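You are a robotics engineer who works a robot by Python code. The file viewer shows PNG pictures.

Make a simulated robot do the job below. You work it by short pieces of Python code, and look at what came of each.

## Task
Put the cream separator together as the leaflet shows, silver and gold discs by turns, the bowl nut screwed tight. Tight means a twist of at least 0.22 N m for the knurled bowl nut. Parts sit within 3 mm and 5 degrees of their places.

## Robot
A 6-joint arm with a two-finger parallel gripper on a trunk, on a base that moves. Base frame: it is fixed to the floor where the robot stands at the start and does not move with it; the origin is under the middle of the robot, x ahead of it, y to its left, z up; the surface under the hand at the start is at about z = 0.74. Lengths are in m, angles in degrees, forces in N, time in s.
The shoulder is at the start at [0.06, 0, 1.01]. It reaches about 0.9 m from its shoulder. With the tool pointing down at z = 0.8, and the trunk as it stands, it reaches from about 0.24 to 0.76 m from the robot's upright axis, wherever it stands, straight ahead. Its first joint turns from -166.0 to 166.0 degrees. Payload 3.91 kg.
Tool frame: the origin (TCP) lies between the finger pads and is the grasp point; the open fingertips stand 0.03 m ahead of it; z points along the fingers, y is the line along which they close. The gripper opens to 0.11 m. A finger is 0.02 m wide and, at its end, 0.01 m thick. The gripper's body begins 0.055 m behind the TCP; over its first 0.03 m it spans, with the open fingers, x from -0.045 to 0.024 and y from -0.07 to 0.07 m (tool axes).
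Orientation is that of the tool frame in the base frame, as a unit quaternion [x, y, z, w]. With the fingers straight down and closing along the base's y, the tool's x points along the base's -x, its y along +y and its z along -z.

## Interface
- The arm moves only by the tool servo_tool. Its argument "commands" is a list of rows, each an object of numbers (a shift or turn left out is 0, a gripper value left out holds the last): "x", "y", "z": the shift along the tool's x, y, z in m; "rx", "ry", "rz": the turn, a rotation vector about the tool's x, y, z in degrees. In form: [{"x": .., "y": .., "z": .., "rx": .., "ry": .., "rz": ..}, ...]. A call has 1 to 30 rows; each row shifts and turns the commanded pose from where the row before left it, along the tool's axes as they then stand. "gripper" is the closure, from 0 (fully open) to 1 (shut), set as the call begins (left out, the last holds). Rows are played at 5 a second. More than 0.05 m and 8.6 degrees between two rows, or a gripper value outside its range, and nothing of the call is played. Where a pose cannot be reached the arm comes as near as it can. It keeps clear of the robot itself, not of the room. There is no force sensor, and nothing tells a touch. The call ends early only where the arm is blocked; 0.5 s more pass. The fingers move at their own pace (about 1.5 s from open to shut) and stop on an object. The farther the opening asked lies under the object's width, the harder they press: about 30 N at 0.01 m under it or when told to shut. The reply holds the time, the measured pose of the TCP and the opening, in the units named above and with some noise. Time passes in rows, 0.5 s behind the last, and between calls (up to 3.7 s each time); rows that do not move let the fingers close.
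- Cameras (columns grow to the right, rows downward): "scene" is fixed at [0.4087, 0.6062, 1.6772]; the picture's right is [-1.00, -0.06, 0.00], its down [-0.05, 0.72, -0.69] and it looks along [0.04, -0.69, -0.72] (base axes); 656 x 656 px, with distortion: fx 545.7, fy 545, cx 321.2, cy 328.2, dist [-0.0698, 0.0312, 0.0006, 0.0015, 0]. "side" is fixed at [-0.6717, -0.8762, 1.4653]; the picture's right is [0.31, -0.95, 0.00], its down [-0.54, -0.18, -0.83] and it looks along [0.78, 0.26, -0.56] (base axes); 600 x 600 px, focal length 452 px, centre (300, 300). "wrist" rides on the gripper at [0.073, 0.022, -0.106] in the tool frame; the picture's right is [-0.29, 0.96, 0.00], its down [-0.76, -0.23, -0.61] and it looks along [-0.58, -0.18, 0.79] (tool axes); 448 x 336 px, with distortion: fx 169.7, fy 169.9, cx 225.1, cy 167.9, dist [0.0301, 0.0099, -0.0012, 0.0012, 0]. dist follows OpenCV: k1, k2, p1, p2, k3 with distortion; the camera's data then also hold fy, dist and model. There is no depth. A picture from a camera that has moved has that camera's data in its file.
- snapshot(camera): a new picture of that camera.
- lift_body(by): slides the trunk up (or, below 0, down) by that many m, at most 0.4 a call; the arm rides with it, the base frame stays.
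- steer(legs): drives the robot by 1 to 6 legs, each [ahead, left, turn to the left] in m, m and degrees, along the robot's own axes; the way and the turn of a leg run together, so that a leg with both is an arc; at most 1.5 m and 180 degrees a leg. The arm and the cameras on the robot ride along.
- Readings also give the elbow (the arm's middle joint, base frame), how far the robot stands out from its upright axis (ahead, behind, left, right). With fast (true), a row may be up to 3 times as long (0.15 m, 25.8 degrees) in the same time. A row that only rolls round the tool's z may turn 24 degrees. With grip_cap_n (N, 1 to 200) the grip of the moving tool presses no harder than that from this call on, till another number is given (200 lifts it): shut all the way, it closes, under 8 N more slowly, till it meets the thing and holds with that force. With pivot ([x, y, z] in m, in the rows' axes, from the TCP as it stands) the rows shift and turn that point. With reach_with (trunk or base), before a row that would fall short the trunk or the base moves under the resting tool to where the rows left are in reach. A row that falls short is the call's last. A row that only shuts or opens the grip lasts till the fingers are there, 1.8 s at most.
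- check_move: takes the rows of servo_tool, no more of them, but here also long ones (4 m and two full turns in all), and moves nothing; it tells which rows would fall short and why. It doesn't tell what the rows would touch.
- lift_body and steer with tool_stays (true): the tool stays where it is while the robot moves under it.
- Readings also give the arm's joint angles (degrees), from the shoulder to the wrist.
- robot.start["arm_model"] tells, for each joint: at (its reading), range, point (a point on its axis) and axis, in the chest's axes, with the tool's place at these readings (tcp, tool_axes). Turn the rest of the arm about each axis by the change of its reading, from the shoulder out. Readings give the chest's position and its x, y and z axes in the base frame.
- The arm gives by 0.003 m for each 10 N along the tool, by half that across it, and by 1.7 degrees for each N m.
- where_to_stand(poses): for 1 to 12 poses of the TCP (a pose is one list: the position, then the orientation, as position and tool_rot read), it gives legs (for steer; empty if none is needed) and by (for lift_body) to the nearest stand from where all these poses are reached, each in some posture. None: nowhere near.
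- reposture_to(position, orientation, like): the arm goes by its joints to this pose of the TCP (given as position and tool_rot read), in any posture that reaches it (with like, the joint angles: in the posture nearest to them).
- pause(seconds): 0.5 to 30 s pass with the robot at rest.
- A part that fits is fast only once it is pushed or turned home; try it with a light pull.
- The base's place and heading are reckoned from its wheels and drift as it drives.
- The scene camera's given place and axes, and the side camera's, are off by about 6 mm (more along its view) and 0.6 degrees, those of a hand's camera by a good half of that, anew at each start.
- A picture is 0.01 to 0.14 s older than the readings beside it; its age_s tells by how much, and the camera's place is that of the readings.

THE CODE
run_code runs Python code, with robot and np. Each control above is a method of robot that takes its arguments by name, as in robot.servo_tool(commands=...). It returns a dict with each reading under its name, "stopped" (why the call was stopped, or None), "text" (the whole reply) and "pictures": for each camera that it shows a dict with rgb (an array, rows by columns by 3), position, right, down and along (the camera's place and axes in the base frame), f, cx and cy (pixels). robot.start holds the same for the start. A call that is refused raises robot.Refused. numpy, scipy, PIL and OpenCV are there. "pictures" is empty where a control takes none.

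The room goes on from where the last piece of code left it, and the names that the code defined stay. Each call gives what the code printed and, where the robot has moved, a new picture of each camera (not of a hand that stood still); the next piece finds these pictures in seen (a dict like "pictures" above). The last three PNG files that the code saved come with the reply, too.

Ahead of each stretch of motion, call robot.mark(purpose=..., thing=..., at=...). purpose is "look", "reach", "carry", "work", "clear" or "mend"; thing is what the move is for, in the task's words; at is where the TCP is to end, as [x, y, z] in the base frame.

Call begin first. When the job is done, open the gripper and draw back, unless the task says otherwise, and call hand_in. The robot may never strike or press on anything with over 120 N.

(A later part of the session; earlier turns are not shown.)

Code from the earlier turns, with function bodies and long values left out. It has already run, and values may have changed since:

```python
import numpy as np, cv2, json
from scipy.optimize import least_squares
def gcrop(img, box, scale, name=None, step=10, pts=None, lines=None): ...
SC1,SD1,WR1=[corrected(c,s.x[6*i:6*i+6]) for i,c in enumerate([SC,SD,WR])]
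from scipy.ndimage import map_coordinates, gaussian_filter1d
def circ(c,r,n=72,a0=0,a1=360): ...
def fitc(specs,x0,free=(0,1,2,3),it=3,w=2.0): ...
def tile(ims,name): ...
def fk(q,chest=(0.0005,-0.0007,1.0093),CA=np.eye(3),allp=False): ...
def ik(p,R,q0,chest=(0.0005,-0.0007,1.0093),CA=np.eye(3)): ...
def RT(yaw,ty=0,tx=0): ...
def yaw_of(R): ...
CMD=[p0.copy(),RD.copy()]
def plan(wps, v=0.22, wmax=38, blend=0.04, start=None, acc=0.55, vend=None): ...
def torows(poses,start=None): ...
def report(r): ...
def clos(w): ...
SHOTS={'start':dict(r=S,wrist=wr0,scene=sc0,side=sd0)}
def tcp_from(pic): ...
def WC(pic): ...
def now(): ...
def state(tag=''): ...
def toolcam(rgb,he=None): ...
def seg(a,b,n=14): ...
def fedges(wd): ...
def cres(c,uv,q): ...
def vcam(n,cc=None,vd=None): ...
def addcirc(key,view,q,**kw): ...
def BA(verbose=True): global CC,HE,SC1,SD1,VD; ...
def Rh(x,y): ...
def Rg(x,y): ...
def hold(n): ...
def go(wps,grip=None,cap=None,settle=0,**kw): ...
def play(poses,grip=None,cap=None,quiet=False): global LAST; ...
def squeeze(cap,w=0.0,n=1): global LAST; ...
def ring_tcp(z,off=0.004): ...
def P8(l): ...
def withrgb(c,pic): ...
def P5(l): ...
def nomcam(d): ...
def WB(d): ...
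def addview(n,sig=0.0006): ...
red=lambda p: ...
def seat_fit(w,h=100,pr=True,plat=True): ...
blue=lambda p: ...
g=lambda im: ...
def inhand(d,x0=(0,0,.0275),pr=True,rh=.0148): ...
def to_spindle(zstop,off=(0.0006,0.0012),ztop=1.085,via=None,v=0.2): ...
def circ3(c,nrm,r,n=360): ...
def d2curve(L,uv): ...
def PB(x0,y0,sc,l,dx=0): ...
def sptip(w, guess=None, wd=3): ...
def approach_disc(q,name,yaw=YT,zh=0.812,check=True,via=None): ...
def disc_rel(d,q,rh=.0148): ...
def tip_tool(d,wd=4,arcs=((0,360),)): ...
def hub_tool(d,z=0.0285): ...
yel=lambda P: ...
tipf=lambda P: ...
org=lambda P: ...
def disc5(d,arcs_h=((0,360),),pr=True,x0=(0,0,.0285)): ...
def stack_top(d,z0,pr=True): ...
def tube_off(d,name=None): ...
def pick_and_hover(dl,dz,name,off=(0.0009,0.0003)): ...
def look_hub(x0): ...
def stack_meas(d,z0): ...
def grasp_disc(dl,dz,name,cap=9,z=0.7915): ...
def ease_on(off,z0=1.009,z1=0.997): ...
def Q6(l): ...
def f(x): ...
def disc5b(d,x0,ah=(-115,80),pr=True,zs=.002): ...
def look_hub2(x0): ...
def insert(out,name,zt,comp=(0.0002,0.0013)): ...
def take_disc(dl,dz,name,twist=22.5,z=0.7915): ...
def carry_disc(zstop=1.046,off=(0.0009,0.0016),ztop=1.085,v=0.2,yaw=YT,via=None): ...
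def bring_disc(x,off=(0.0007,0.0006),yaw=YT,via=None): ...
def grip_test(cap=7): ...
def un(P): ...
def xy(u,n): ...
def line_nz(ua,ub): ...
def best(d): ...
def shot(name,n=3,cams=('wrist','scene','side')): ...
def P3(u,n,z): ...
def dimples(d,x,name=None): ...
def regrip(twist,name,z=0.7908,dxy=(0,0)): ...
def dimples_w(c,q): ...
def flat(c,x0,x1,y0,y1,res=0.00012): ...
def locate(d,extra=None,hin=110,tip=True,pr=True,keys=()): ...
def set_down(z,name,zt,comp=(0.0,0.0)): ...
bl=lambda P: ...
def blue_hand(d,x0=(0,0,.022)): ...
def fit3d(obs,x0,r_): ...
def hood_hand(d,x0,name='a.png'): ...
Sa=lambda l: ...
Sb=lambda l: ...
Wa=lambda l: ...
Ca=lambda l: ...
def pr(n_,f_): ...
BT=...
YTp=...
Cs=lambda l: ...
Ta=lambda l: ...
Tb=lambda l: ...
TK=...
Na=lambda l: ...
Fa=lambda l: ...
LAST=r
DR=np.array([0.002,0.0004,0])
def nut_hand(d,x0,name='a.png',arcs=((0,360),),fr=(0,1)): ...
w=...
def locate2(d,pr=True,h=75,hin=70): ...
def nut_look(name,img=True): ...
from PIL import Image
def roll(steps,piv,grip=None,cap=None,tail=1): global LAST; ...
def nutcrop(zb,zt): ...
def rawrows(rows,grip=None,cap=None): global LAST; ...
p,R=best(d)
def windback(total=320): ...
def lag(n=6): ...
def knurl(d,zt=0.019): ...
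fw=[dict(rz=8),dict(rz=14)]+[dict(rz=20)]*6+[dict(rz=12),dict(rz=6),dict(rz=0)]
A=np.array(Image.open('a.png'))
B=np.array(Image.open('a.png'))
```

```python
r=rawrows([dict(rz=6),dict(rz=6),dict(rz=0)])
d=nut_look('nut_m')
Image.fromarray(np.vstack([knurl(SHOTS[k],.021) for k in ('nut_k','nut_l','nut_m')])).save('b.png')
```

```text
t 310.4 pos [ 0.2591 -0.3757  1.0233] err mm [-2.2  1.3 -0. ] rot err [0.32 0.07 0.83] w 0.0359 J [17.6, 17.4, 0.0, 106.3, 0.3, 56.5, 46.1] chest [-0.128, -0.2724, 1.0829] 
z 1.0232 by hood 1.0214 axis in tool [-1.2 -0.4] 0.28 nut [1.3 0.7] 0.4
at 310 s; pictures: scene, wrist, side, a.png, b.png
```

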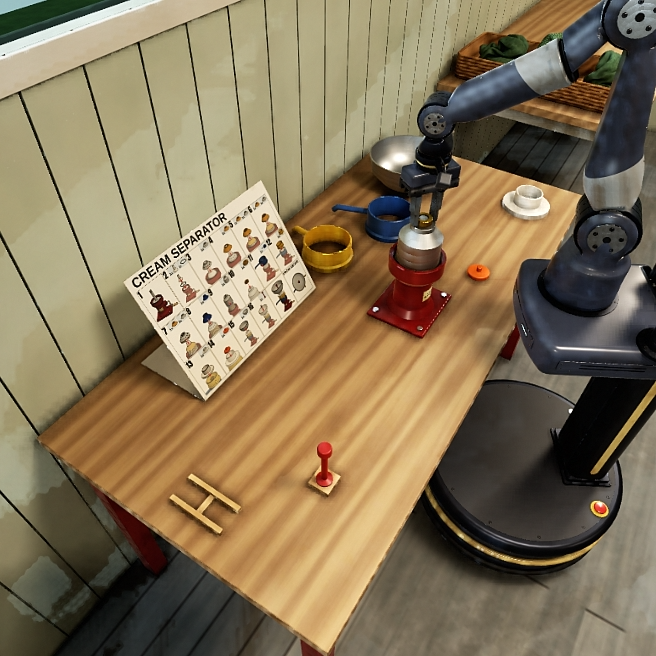

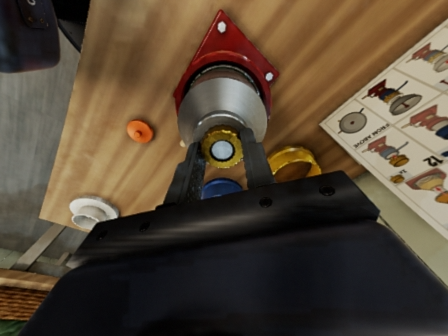

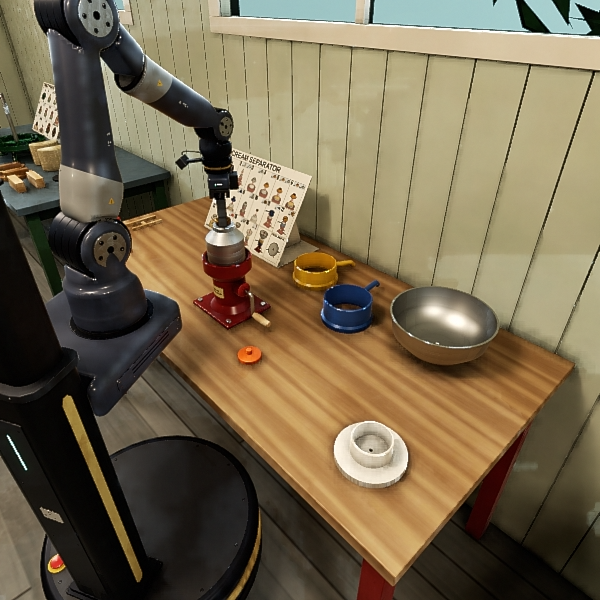

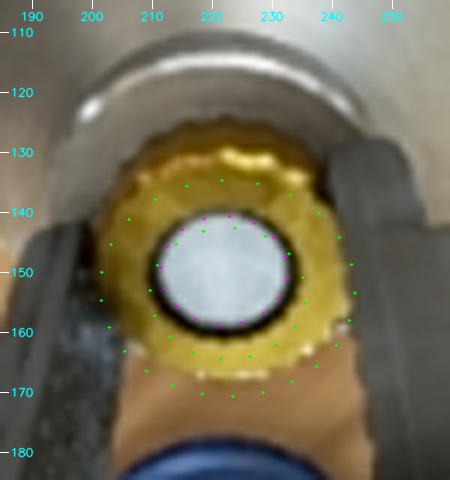

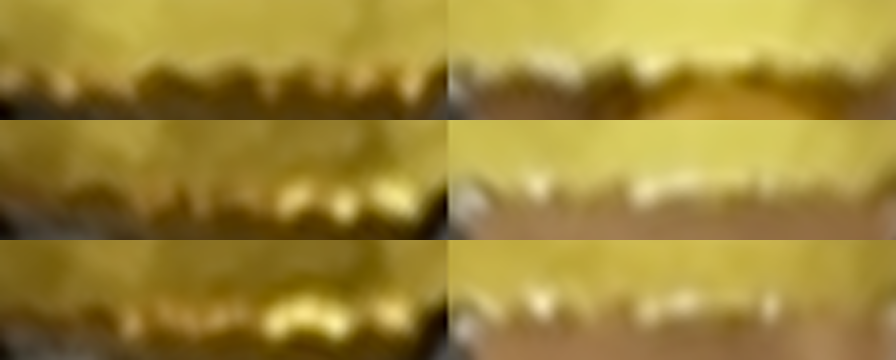

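```python
def unrot(k,zt,rad,size=300,gain=6):
    d=SHOTS[k]; tc=toolcam(d['wrist']['rgb']); p,R=best(d)
    h=fitc([(tc,dict(sign=-1,fn=lambda P:P[:,2]))],[0,0,zt,.0095],free=(0,1,3),w=2)[0]
    s=np.linspace(-rad,rad,size); X,Y=np.meshgrid(s,-s)
    W=np.stack([X,Y,0*X],-1).reshape(-1,3)
    T=W@R+[h[0],h[1],zt]; T[:,2]=zt
    uv=tc.proj(T).reshape(size,size,2).astype(np.float32)
    im=cv2.remap(tc.rgb,uv[...,0],uv[...,1],cv2.INTER_CUBIC).astype(float)
    m=np.median(im[100:200,100:200].reshape(-1,3),0)
    return np.clip((im-m)*gain+128,0,255).astype(np.uint8),h
ims=[]
for k in ('nut_h','nut_j','nut_k','nut_l','nut_m'):
    a,h=unrot(k,.0215,.010); ims.append(a); print(h.round(4))
tile(ims,'a.png')
d=shot('nut_m2',n=6,cams=('scene','side'))
tile([gcrop(g(SHOTS[k]['side']['rgb']),(190,205,280,335),6,step=20) for k in ('nut_f2','nut_m2')],'b.png')
```

```text
[-0.001  -0.0001  0.0215  0.009 ]
[-0.0002 -0.      0.0215  0.009 ]
[-0.0002 -0.      0.0215  0.009 ]
[-0.0003 -0.      0.0215  0.009 ]
[-0.0003 -0.0001  0.0215  0.009 ]
at 310 s; pictures: a.png, b.png
```

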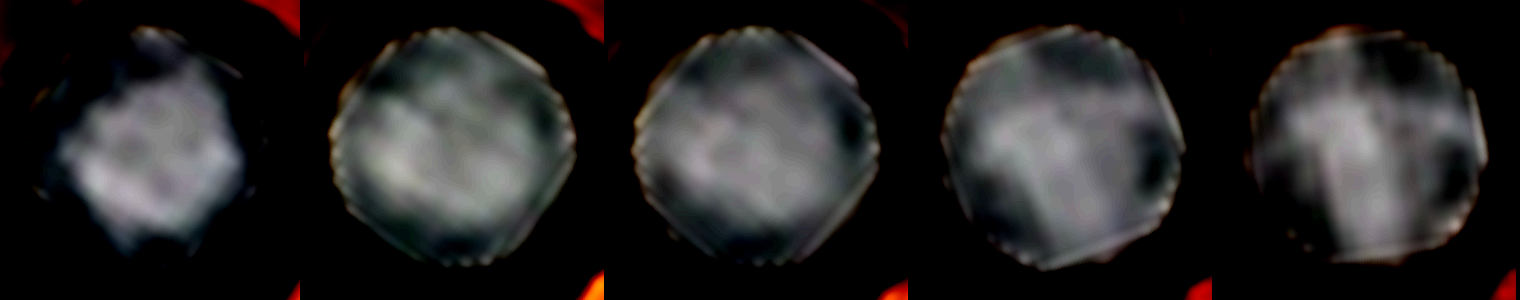

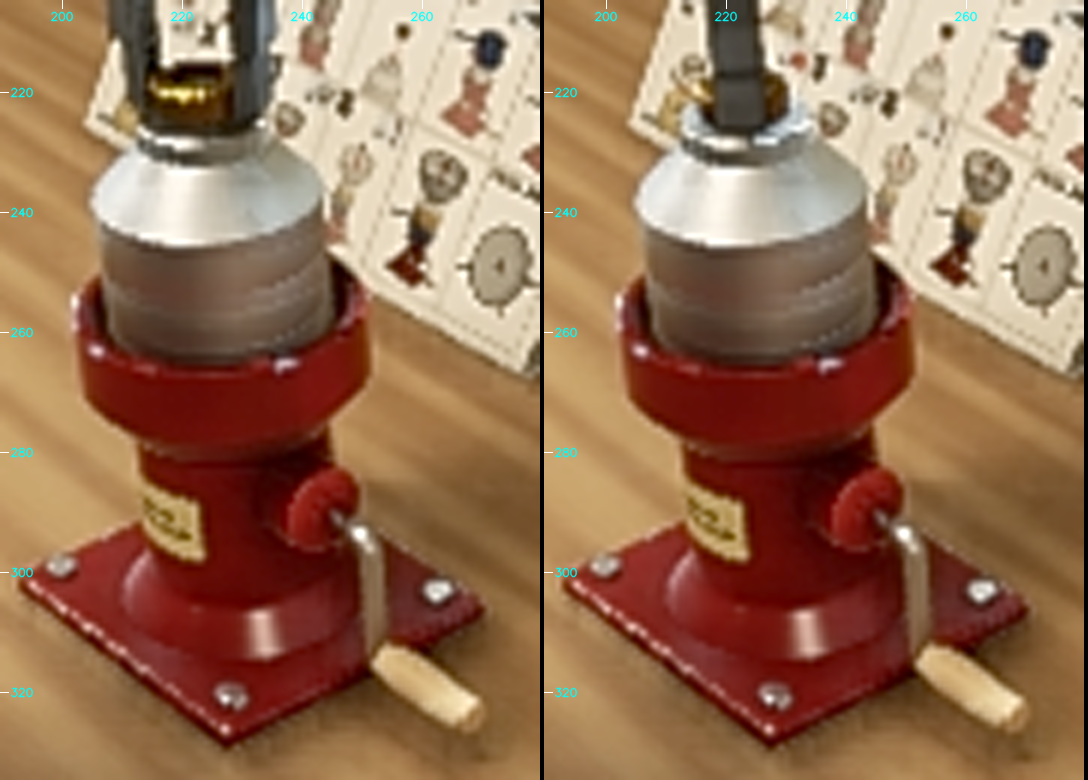

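```python
d=SHOTS['nut_m2']
sc=withrgb(SC1,d['scene']); sd=withrgb(SD1,d['side'])
gcrop(g(sc.rgb),(282,185,422,285),8,'a.png',step=10)
gcrop(g(sd.rgb),(283,240,393,342),10,'b.png',step=10)
gcrop(g(SHOTS['nut_j']['wrist']['rgb']),(90,135,250,215),7,'c.png',step=10)
print(list(SHOTS.keys()))
print(BT,YTp,TK)
```

```text
['start', 'ring_h', 'ring_g', 'ring_l', 'ring_p', 'ring_d', 'ring_r', 'dist_h', 'dist_g', 'dist_p', 'dist_p2', 'dist_d', 's2_h', 's2_g', 's2_l', 's2_p', 's2_m', 'g1_h', 'g1_g', 'g1_p', 'g1_p2', 'g1_p3', 'g1_p4', 'rel', 's3_h', 'dg', 'dp', 'di', 'g2_h', 's4_h', 's4_p', 'g3_h', 'g3_s', 'dt', 'drv1', 's5_h', 'g4_h', 's1_h', 's1_s', 'bl_h', 'bl_g', 'bl_t', 'bl_p', 'bl_d', 'bl_r', 'hd_h', 'hd_g', 'hd_l', 'hd_t', 'hd_p', 'hd_d', 'hd_r', 'drv2', 'nt_h', 'nt_g', 'nt_t', 'nt_on', 'nt_on2', 'nut_a', 'nut_a2', 'nut_b', 'nut_b2', 'nut_c', 'nut_d', 'nut_d2', 'nut_e', 'nut_f', 'nut_f2', 'nut_g0', 'nut_g', 'nut_h0', 'nut_h', 'nut_i', 'nut_j0', 'nut_j', 'nut_k0', 'nut_k', 'nut_l', 'nut_m', 'nut_m2']
[ 0.30456937 -0.69501257  0.80557147  0.0616293 ] [ 0.4728406  -0.55615372  0.7960516   0.06173716] [ 0.24528363 -0.93166598  0.84544412  0.11956204]
at 310 s; pictures: a.png, b.png, c.png
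```

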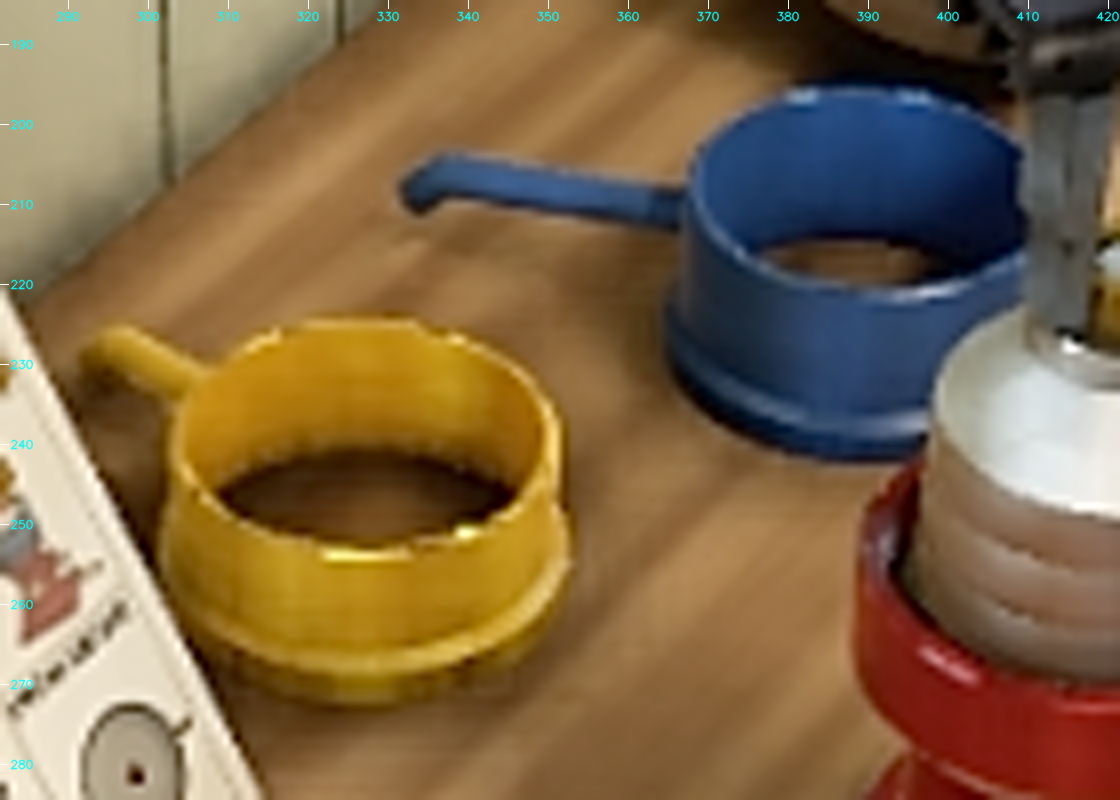

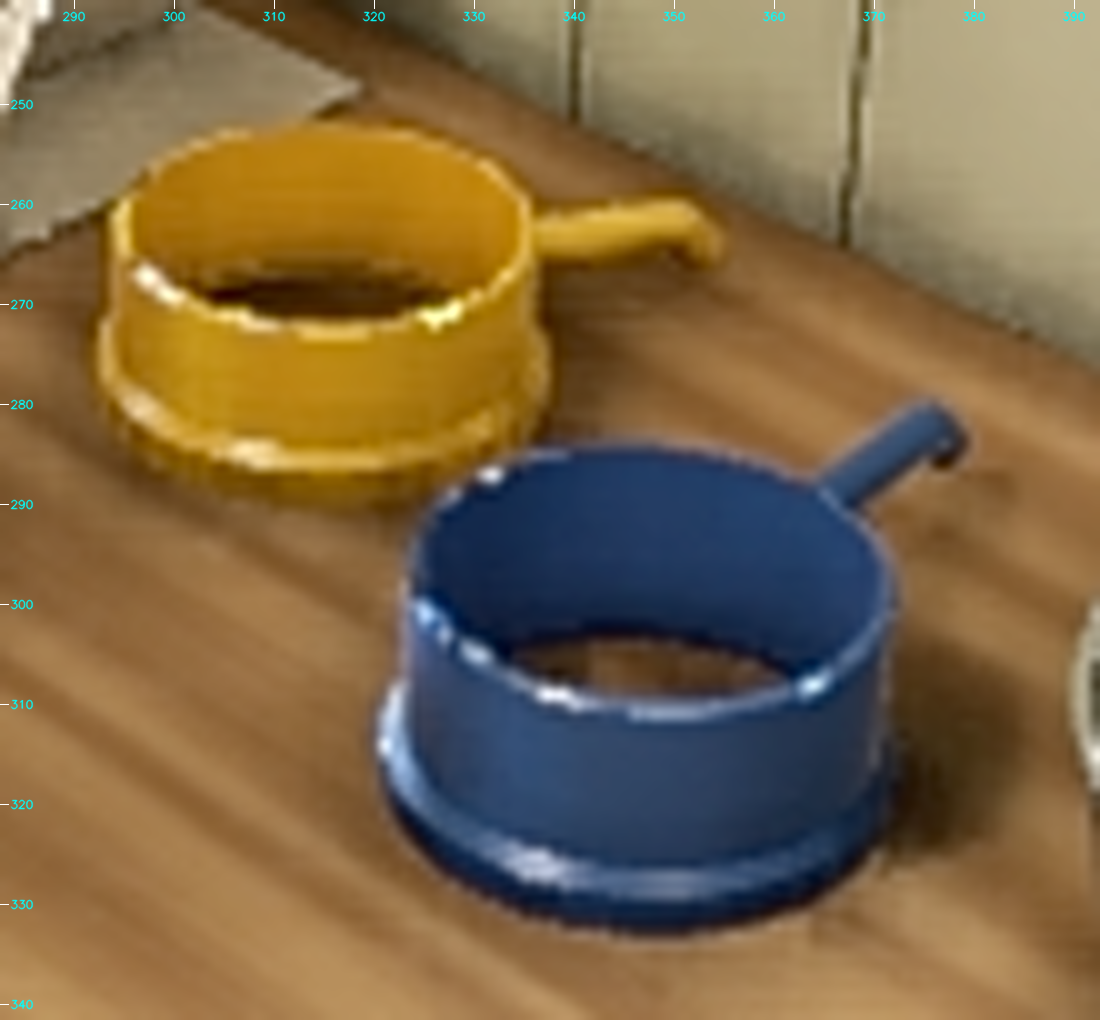

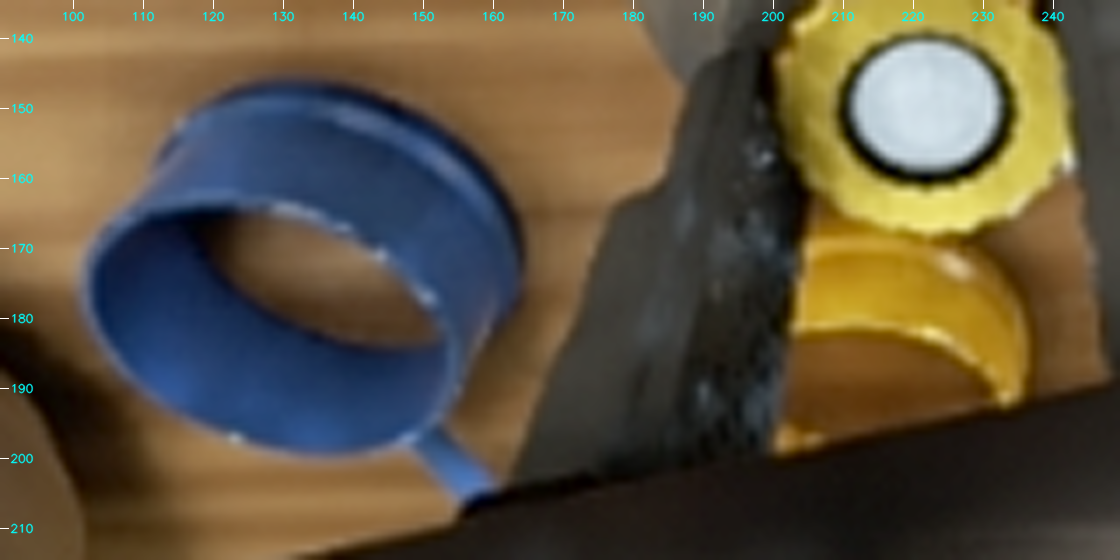

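```python
d=shot('sp0',n=10,cams=('scene','side'))
sc=withrgb(SC1,d['scene']); sd=withrgb(SD1,d['side'])
def band(c,P0,P1,fn,w=6,n=10):
    # centre line and width of a bar between two world points
    a,b=c.proj(np.array([P0,P1])); t=(b-a)/np.linalg.norm(b-a); nn=np.array([-t[1],t[0]])
    ss=np.arange(-w,w+.01,.1); out=[]
    for s in np.linspace(0,1,n):
        p=a+(b-a)*s; xy_=p+ss[:,None]*nn
        prof=np.stack([map_coordinates(c.rgb[...,k].astype(float),[xy_[:,1],xy_[:,0]],order=1) for k in range(3)],1)
        gr=gaussian_filter1d(fn(prof),5,order=1,mode='nearest')
        i=np.argmax(gr); j=np.argmin(gr)
        if j>i: out.append([*((xy_[i]+xy_[j])/2),(j-i)*.1])
    return np.array(out)
def pipe_fit(C,az,z,cams,fn,r0=.072,r1=.13):
    for it in range(3):
        u=np.array([np.cos(np.radians(az)),np.sin(np.radians(az)),0]); c0=np.r_[C[:2],z]
        obs=[(c,band(c,c0+u*r0,c0+u*r1,fn,w=w)) for c,w in cams]
        def f(x):
            u=np.array([np.cos(np.radians(x[0])),np.sin(np.radians(x[0])),0]); c0=np.r_[C[:2],x[1]]; r=[]
            for c,o in obs:
                a,b=c.proj(np.array([c0+u*r0,c0+u*r1+[0,0,x[2]*(r1-r0)]])); t=(b-a)/np.linalg.norm(b-a)
                e=o[:,:2]-a; r+=list(e[:,0]*t[1]-e[:,1]*t[0])
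            return np.array(r)
        s=least_squares(f,[az,z,0],loss='soft_l1',f_scale=.3,x_scale=[1,.001,.01]); az,z,sl=s.x
    print('az',round(az,1),'z',round(z,4),'slope',round(sl,3),'rms',np.std(s.fun).round(2),'diam',[ (np.median(o[:,2])*(c.R@(c0+u*.1-c.pos))[2]/c.K[0,0]).round(4) for c,o in obs])
    return az,z
fb=lambda P:P[:,2]-P[:,0]
fy=lambda P:P[:,0]*.3+P[:,1]*.7-P[:,2]*1.5
pipe_fit(BT,-17.8,.793,[(sc,6),(sd,5)],fb)
pipe_fit(YTp,-45.2,.783,[(sc,6),(sd,5)],fy,r1=.118)
def pl(c,C,az,z): 
    u=np.array([np.cos(np.radians(az)),np.sin(np.radians(az)),0]); return c.proj(np.r_[C[:2],z]+np.arange(.063,.18,.01)[:,None]*u)
gcrop(g(sc.rgb),(282,185,422,285),8,'a.png',step=10,lines=[pl(sc,BT,-17.8,.793),pl(sc,YTp,-45.2,.783),sc.proj(circ(BT[:3],BT[3],36)),sc.proj(circ(YTp[:3],YTp[3],36))])
gcrop(g(sd.rgb),(283,240,393,342),10,'b.png',step=10,lines=[pl(sd,BT,-17.8,.793),pl(sd,YTp,-45.2,.783),sd.proj(circ(BT[:3],BT[3],36)),sd.proj(circ(YTp[:3],YTp[3],36))]);
```

```text
az -17.2 z 0.7812 slope -0.112 rms 0.41 diam [np.float64(0.0148), np.float64(0.014)]
az -43.1 z 0.7715 slope -0.109 rms 0.43 diam [np.float64(0.0148), np.float64(0.016)]
at 310 s; pictures: a.png, b.png
```

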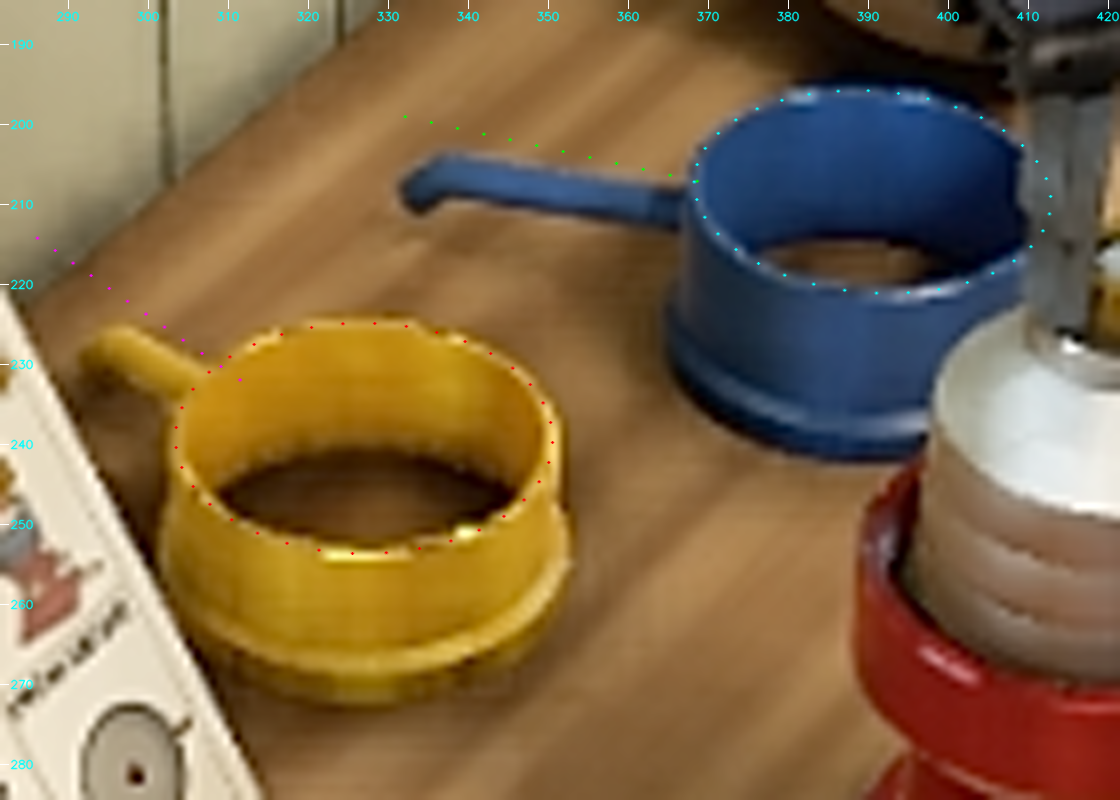

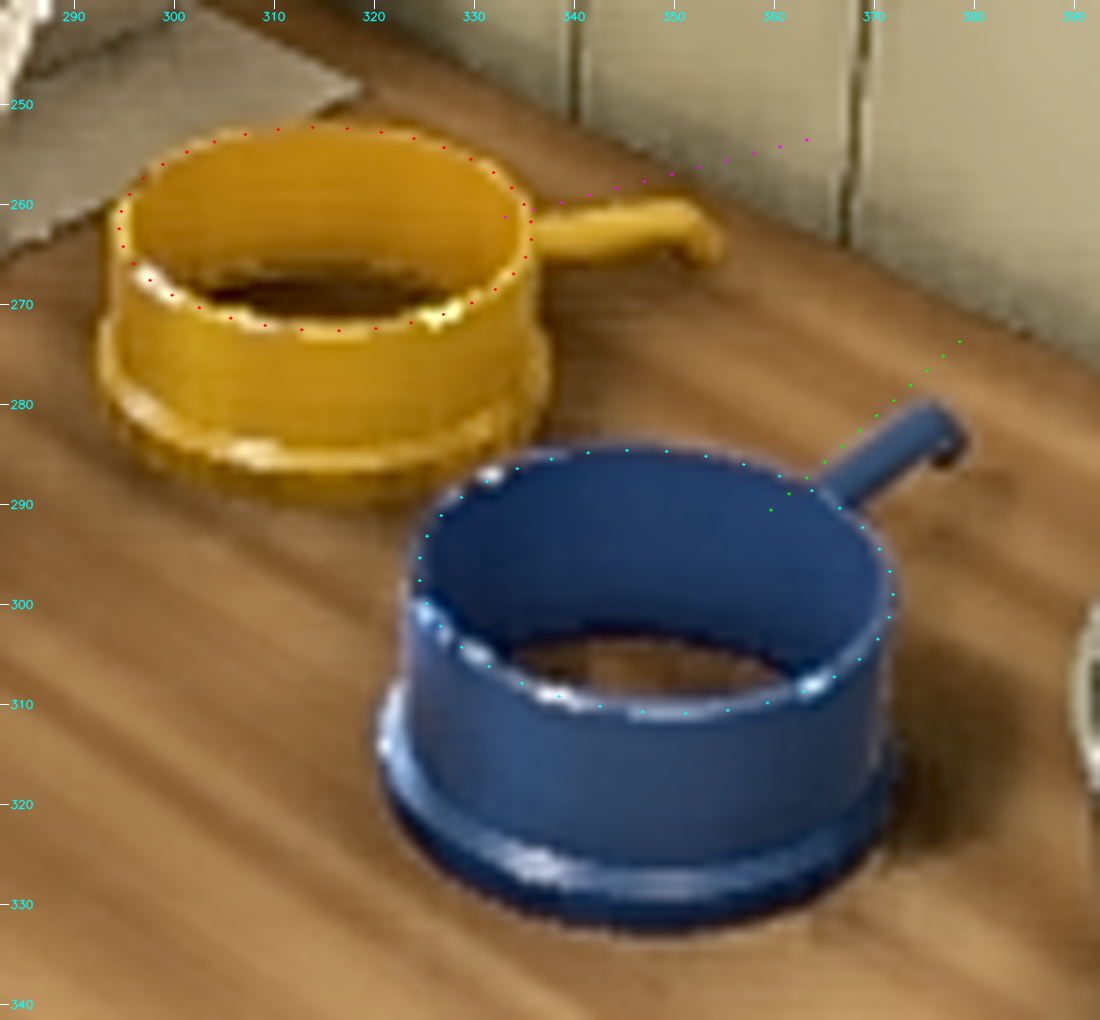

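```python
def uaz(a): return np.array([np.cos(np.radians(a)),np.sin(np.radians(a)),0])
BAZ=-17.2; RG=0.0748
gB=np.r_[BT[:2],0]+uaz(BAZ)*RG-np.r_[DR[:2],0]; gB[2]=0.790
hov=gB+[0,0,0.062]
robot.mark(purpose='clear',thing='bowl nut',at=(CMD[0]+[0,0,.04]).round(4).tolist())
rawrows([dict(rz=0.)],grip=clos(0.050))
p0=CMD[0].copy()
ps=plan([(p0+[0,0,.05],None),(np.r_[p0[:2]*.5+hov[:2]*.5,1.04],RT(-35)),(hov+[0,0,.07],RT(BAZ)),(hov,RT(BAZ))],v=0.28,blend=.06)
print(len(ps),robot.check_move(commands=torows(ps[:30]))['text'][:200])
robot.mark(purpose='reach',thing='blue spout',at=gB.round(4).tolist())
play(ps+[ps[-1]])
d=shot('bs_h',n=3)
w=WB(d); p,R=best(d); print(p-CMD[0])
gcrop(g(w.rgb),(100,0,360,200),4,'a.png',step=20,lines=[w.proj(circ(BT[:3],BT[3],72)),w.proj(np.r_[BT[:2],.781]+np.arange(.063,.15,.005)[:,None]*uaz(BAZ))]);
```

```text
t 311.0 pos [ 0.2594 -0.3784  1.0227] err mm [-1.9 -1.4 -0.6] rot err [0.32 0.07 0.32] w 0.0506 J [17.9, 17.4, 0.0, 106.3, 0.3, 56.5, 46.5] chest [-0.1278, -0.2727, 1.0829] 
13 every row is in reach
Traceback (most recent call last):
  File "code126", line 12, in <module>
    play(ps+[ps[-1]])
    ~~~~^^^^^^^^^^^^^
  File "code18", line 9, in play
    r=robot.servo_tool(commands=rows,**kw); LAST=r
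Refused: row 8 steps farther than a row can; nothing moved
at 311 s; pictures: scene, wrist, side
```

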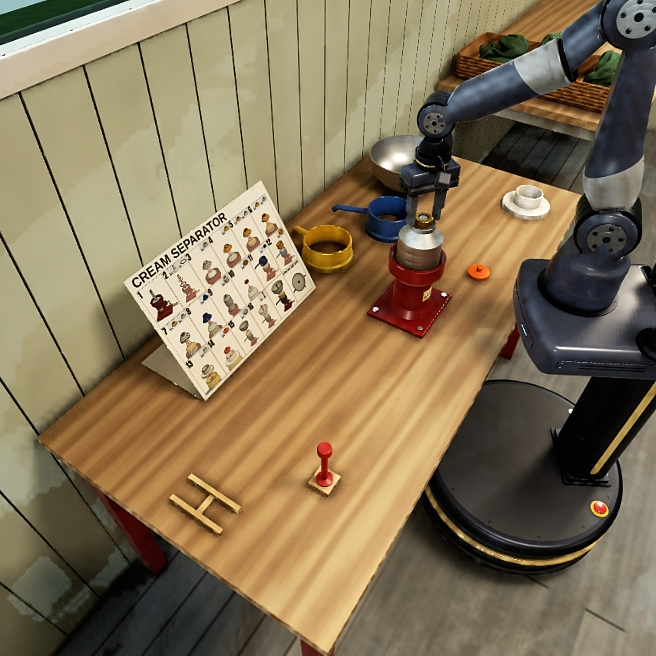

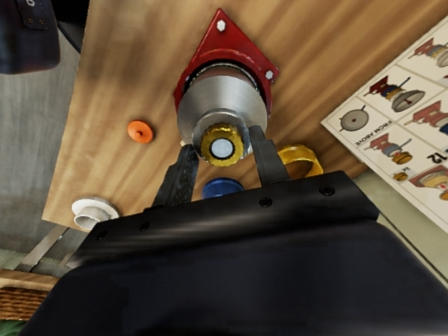

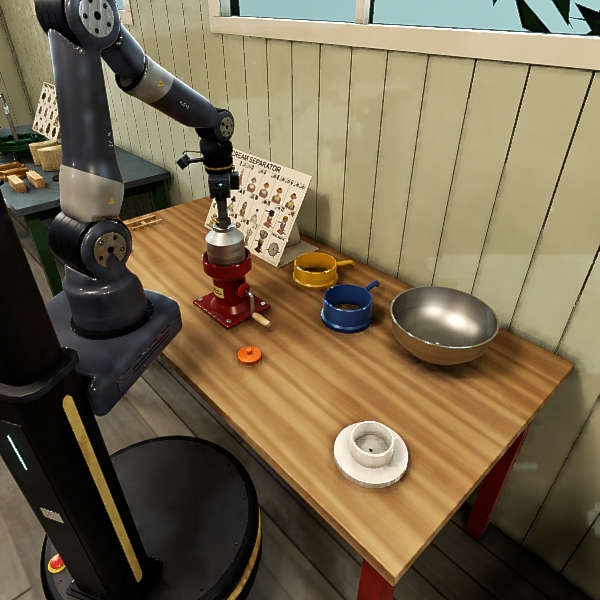

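```python
robot.mark(purpose='work',thing='bowl nut',at=CMD[0].round(4).tolist())
squeeze(200)
d=nut_look('nut_n0'); A=np.array(Image.open('a.png'))
r=rawrows([dict(rz=6)]+[dict(rz=8)]*4+[dict(rz=4),dict(rz=0)])
d=nut_look('nut_n'); B=np.array(Image.open('a.png'))
tile([A,B],'a.png')
Image.fromarray(np.vstack([knurl(SHOTS[k],.021) for k in ('nut_m','nut_n0','nut_n')])).save('b.png')
```

```text
t 311.8 pos [ 0.2593 -0.378   1.0218] err mm [-2.  -1.  -1.5] rot err [0.32 0.07 0.32] w 0.0361 J [17.8, 17.5, 0.0, 106.3, 0.2, 56.4, 46.6] chest [-0.1275, -0.2726, 1.0829] 
z 1.0222 by hood 1.0214 axis in tool [ 0.2 -0.3] 0.33 nut [2.7 0.8] 0.49
t 313.4 pos [ 0.2592 -0.3785  1.0214] err mm [-2.1 -1.5 -1.9] rot err [0.34 0.11 1.06] w 0.0356 J [17.9, 17.5, 0.0, 106.3, 0.3, 56.4, 87.6] chest [-0.1281, -0.2724, 1.0828] 
z 1.0227 by hood 1.0213 axis in tool [0.3 0. ] 0.34 nut [-9. -1.] nan
at 313 s; pictures: scene, wrist, side, a.png, b.png
```

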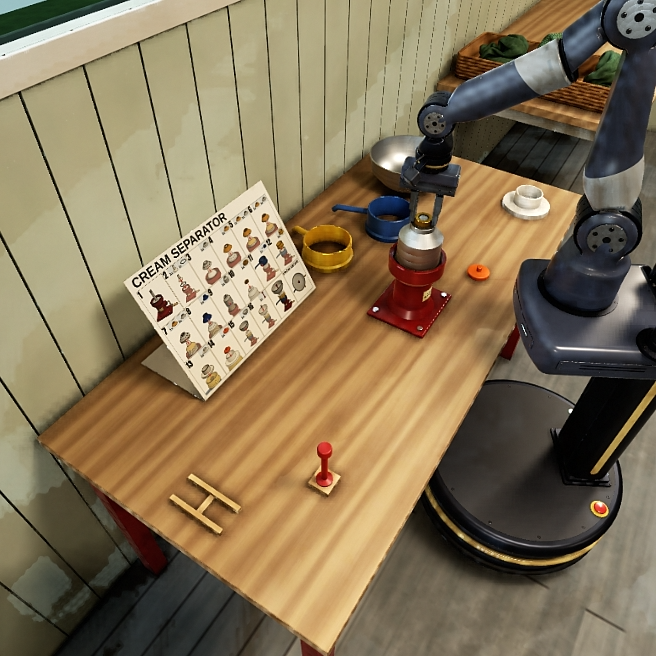

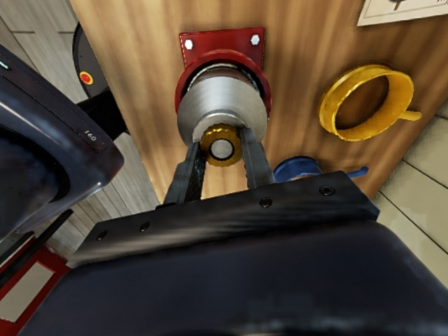

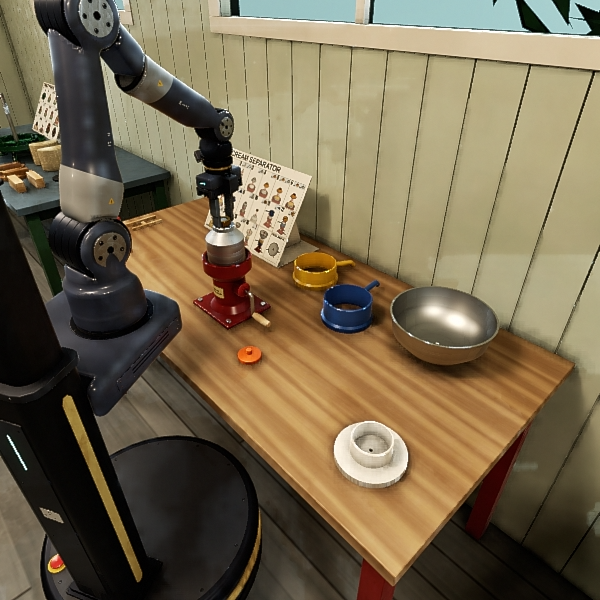

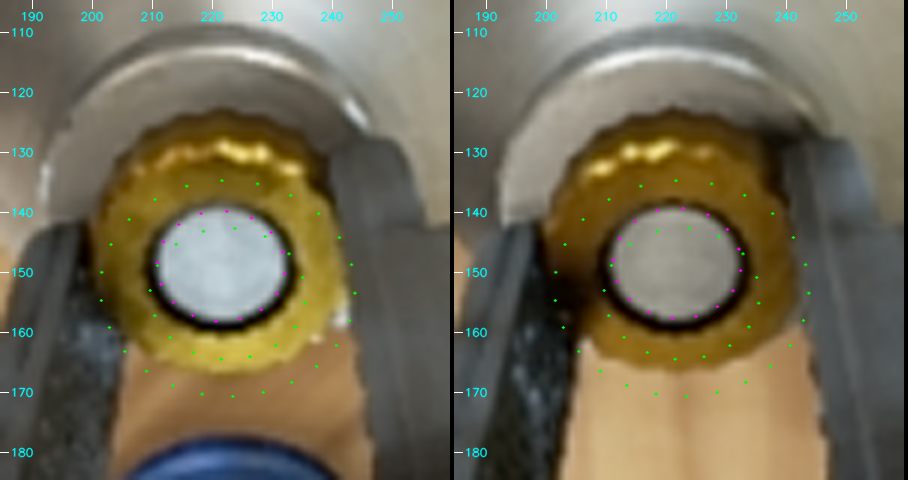

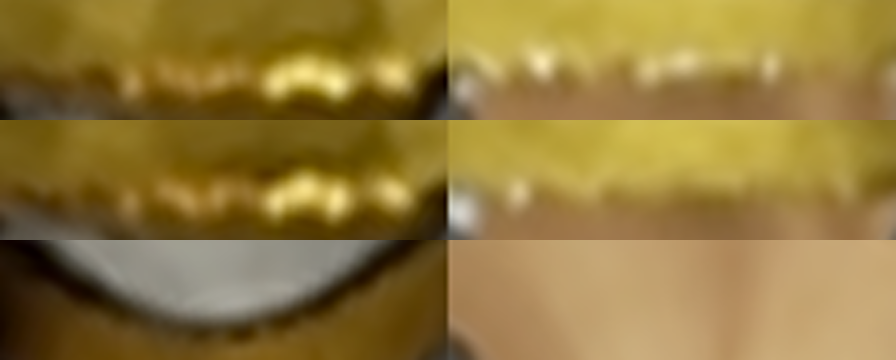

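```python
robot.mark(purpose='clear',thing='bowl nut',at=(CMD[0]+[0,0,.04]).round(4).tolist())
rawrows([dict(rz=0.)],grip=clos(0.050))
p0=CMD[0].copy()
ps=plan([(p0+[0,0,.05],None),(np.r_[p0[:2]*.5+hov[:2]*.5,1.04],RT(-55)),(hov+[0,0,.07],RT(BAZ)),(hov,RT(BAZ))],v=0.24,wmax=41,blend=.06)
print(len(ps))
robot.mark(purpose='reach',thing='blue spout',at=gB.round(4).tolist())
play(ps+[ps[-1]])
d=shot('bs_h',n=3)
w=WB(d); p,R=best(d); print(p-CMD[0])
gcrop(g(w.rgb),(100,0,360,200),4,'a.png',step=20,lines=[w.proj(circ(BT[:3],BT[3],72)),w.proj(np.r_[BT[:2],.781]+np.arange(.063,.15,.005)[:,None]*uaz(BAZ))]);
```

```text
t 314.1 pos [ 0.2603 -0.379   1.0236] err mm [-1.  -2.   0.3] rot err [0.34 0.11 0.01] w 0.0494 J [17.9, 17.6, 0.0, 106.1, 0.3, 56.5, 88.6] chest [-0.1277, -0.2726, 1.0829] 
16
t 318.3 pos [ 0.3739 -0.7165  0.8521] err mm [-0.1  1.   0.1] rot err [0.02 0.11 0.06] w 0.0494 J [44.9, 70.9, 0.0, 44.8, -0.2, 64.3, -27.9] chest [-0.1258, -0.2736, 1.0833] 
[0.00170051 0.00182056 0.00028592]
at 318 s; pictures: scene, wrist, side, a.png
```

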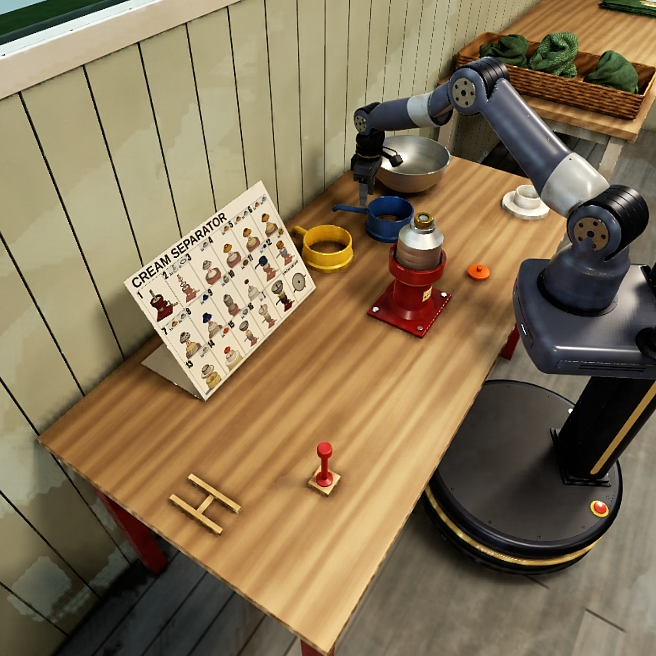

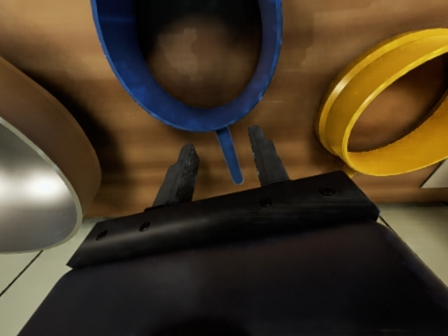

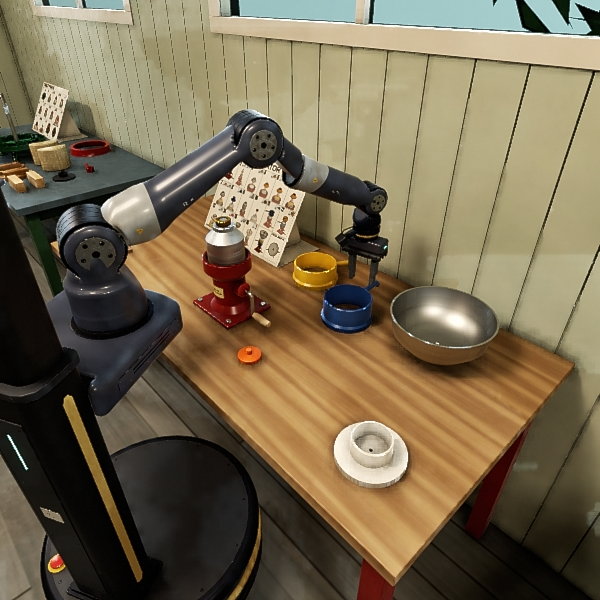

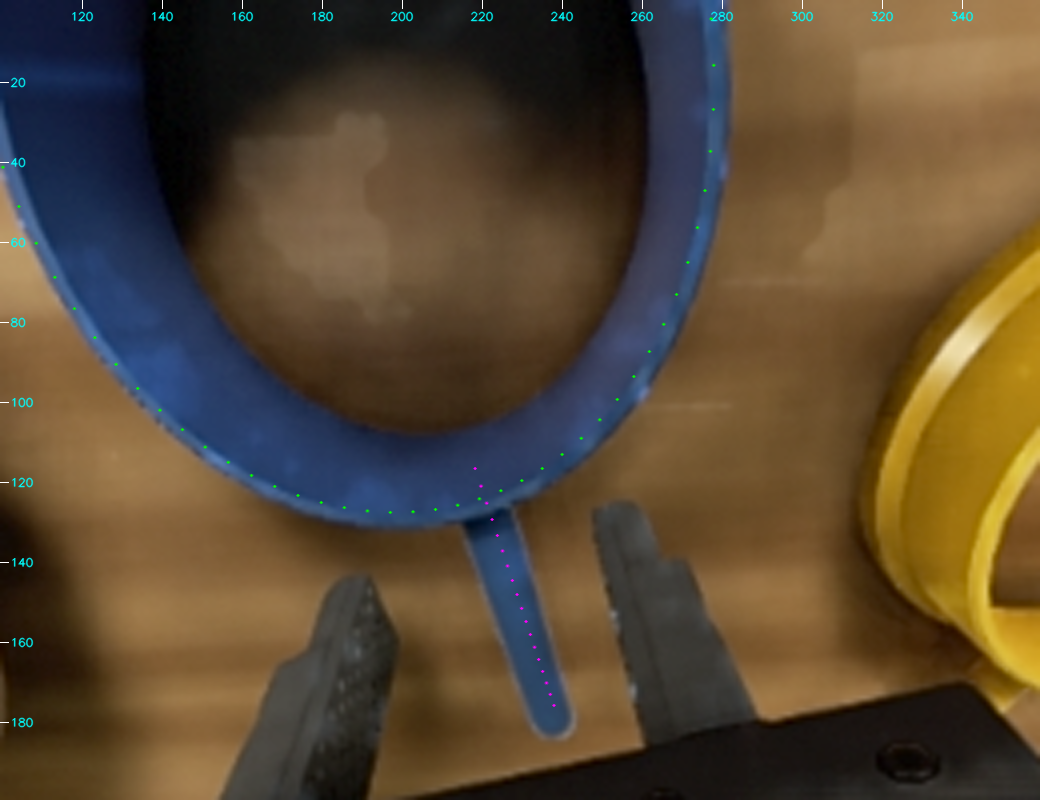

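```python
tc=toolcam(d['wrist']['rgb']); zt=p[2]-BT[2]
o=fitc([(tc,dict(sign=-1,fn=fb,arcs=((90,270),)))],[RG,0,zt,.0635],free=(0,1,3),w=4)
print(o[0].round(4),o[1])
o2=fitc([(tc,dict(sign=-1,fn=fb,arcs=((90,270),)))],o[0],free=(0,1,2,3),w=2)
print(o2[0].round(4),o2[1])
ib=fitc([(tc,dict(sign=1,fn=fb,arcs=((130,230),)))],[o[0][0],o[0][1],p[2]-.749,.060],free=(0,1,3),w=4)
print(ib[0].round(4),ib[1])
def pipe_tool(tc,c,zroot,fn,r0=.08,r1=.14):
    b=band(tc,[c[0]-r0,c[1],zroot+.11*(r0-.072)],[c[0]-r1,c[1],zroot+.11*(r1-.072)],fn,w=11,n=14)
    out=[]
    for u in b:
        z=zroot
        for i in range(4):
            P=tc.onz(u[None,:2],z)[0]; z=zroot+.11*(np.linalg.norm(P[:2]-c[:2])-.072)
        out.append([*P,u[2]*(tc.R@(P-tc.pos))[2]/tc.K[0,0]])
    out=np.array(out); dd=out[:,:2]-c[:2]
    print('pipe angle in tool',np.degrees(np.arctan2(-dd[:,1],-dd[:,0])).round(1)[::3],'y',(out[:,1]*1000).round(1)[::3],'diam',np.median(out[:,3]).round(4))
    return out
pt=pipe_tool(tc,o[0],p[2]-.781,fb)
print('world centre',(p+R@o[0][:3]).round(4))
gcrop(g(tc.rgb),(80,0,360,200),4,'a.png',step=20,lines=[tc.proj(circ(o[0][:3],o[0][3],72)),tc.proj(pt[:,:3]),tc.proj(circ(ib[0][:3],ib[0][3],72))]);
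```

```text
[ 0.0717 -0.0006  0.0467  0.0635] 0.18965538677712845
[-0.0268 -3.686  21.9618  9.2866] 0.18818670537735777
[ 0.071  -0.0007  0.1033  0.0593] 0.13378318124707567
pipe angle in tool [1.3 1.3 1.5 1.6 1.6] y [-2.4 -2.7 -3.3 -3.8 -4.3] diam 0.0152
world centre [ 0.3069 -0.6952  0.8057]
at 318 s; pictures: a.png
```

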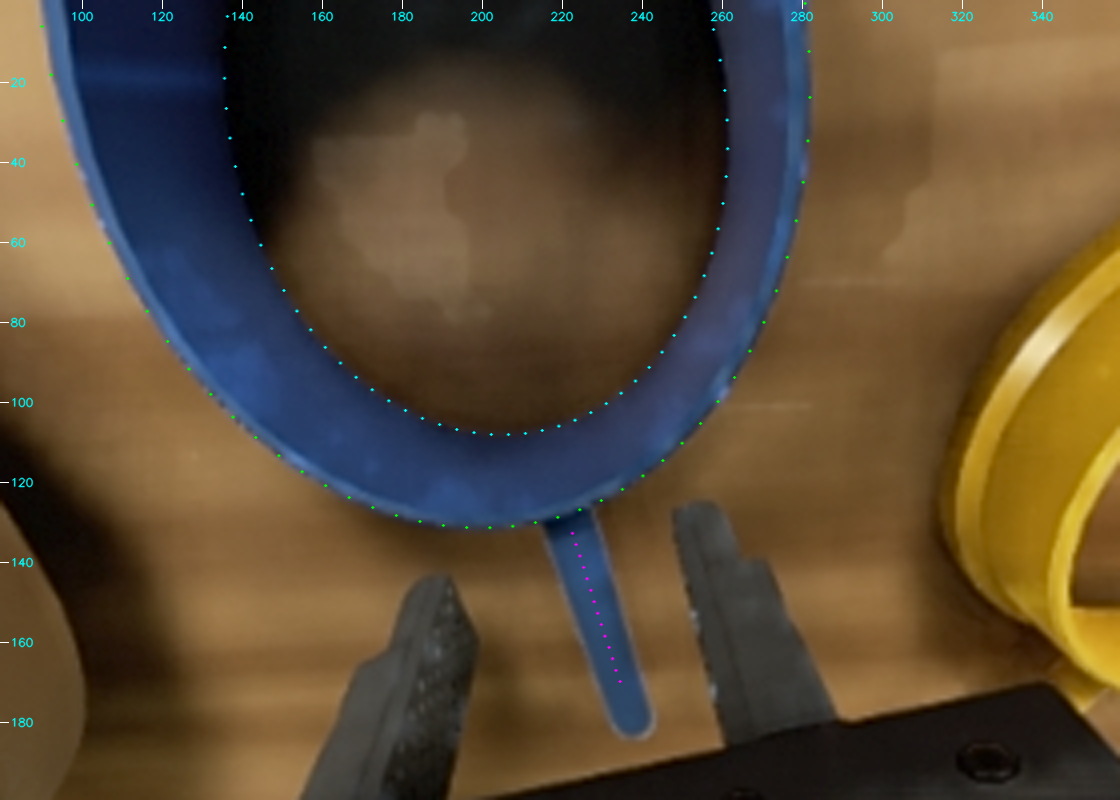

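```python
hw=LAST['gripper_width']/2
L=[tc.proj(np.array([[x,s*hw,z] for z in np.arange(-.04,.0301,.005) for s in (-1,1)])) for x in (.01,-.01)]
gcrop(g(g(tc.rgb)),(140,115,300,215),7,'a.png',step=10,lines=L);
d2=shot('bs_h2',n=5,cams=('scene','side'))
tile([gcrop(g(d2['scene']['rgb']),(335,140,415,225),7,step=10),gcrop(g(d2['side']['rgb']),(330,225,400,310),7,step=10)],'b.png')
```

```text
at 318 s; pictures: a.png, b.png
```

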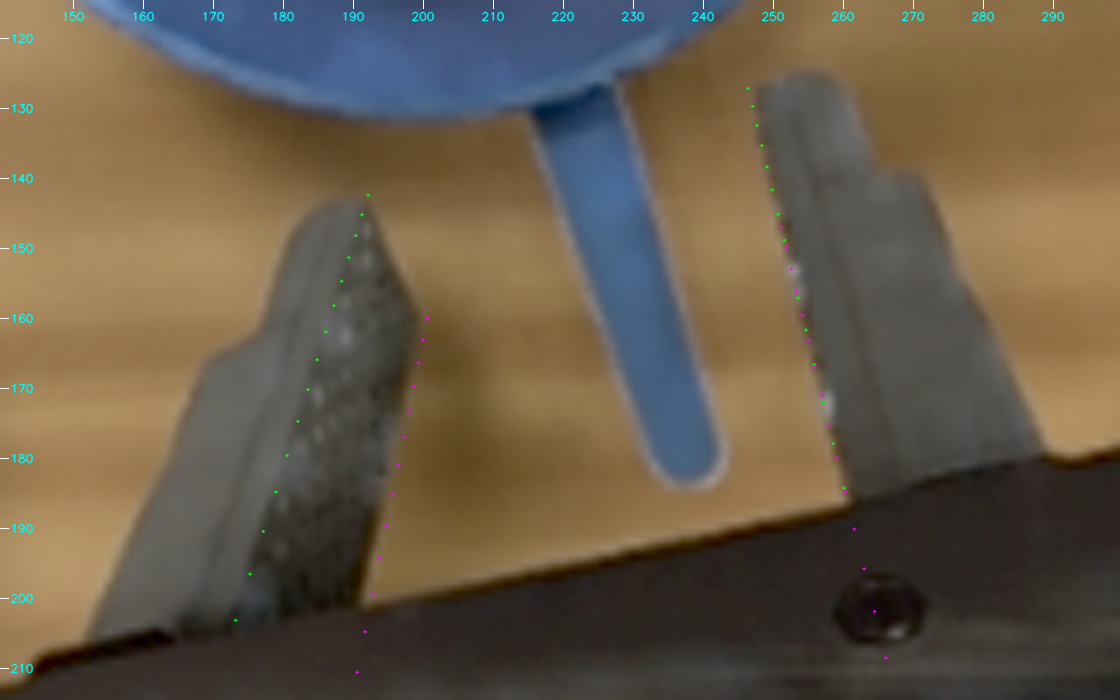

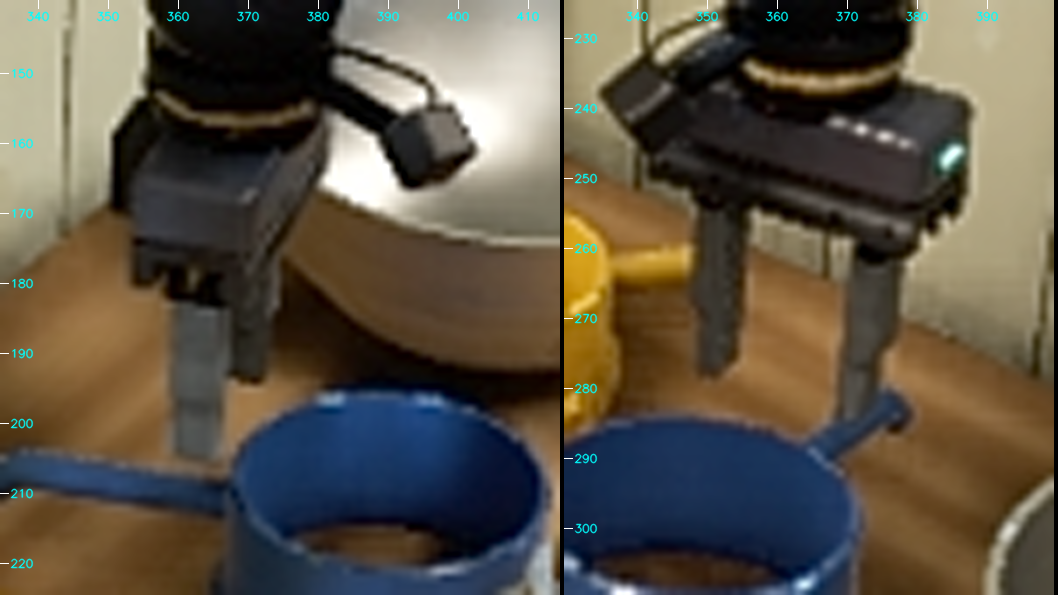

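```python
R0=CMD[1]
tg=CMD[0]+R0@np.array([-0.0037,-0.0026,0]); tg[2]=0.790
Rg=RT(BAZ-1.5)
robot.mark(purpose='reach',thing='blue spout',at=tg.round(4).tolist())
go([(np.r_[tg[:2],0.83],Rg),(tg,Rg)],grip=clos(0.040),settle=1,v=0.12,blend=.015)
def ring_look(name,ztop,fn,zroot,c0=(0.075,0),img=True):
    d=shot(name,n=3); tc=toolcam(d['wrist']['rgb']); p,R=best(d)
    zt=p[2]-ztop
    o=fitc([(tc,dict(sign=-1,fn=fn,arcs=((95,160),(200,265))))],[*c0,zt,.0635],free=(0,1,2),w=5)
    ib=fitc([(tc,dict(sign=1,fn=fn,arcs=((130,230),)))],[o[0][0],o[0][1],o[0][2]+HR[fn is fb],.0593],free=(0,1),w=4)
    print('z',p[2].round(4),'top',o[0].round(4),round(o[1],2),'inner bottom',ib[0].round(4),round(ib[1],2))
    if img: gcrop(g(tc.rgb),(20,0,400,230),3,'a.png',step=20,lines=[tc.proj(circ(o[0][:3],o[0][3],72)),tc.proj(circ(ib[0][:3],ib[0][3],72))])
    return d,tc,o[0],ib[0]
HR={True:0.0566,False:0.047}
d,tc,o,ib=ring_look('bs_g',BT[2],fb,.781)
```

```text
t 319.5 pos [ 0.3753 -0.7194  0.7877] err mm [-1.5  1.7 -2.3] rot err [0.07 0.45 0.06] w 0.0396 J [45.0, 78.6, 0.0, 40.9, -0.3, 60.7, -26.5] chest [-0.1257, -0.2737, 1.0833] 
z 0.7877 top [ 0.0745 -0.0008 -0.0162  0.0635] 0.31 inner bottom [ 0.0736 -0.0009  0.0404  0.0593] 0.16
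at 320 s; pictures: scene, wrist, side, a.png
```

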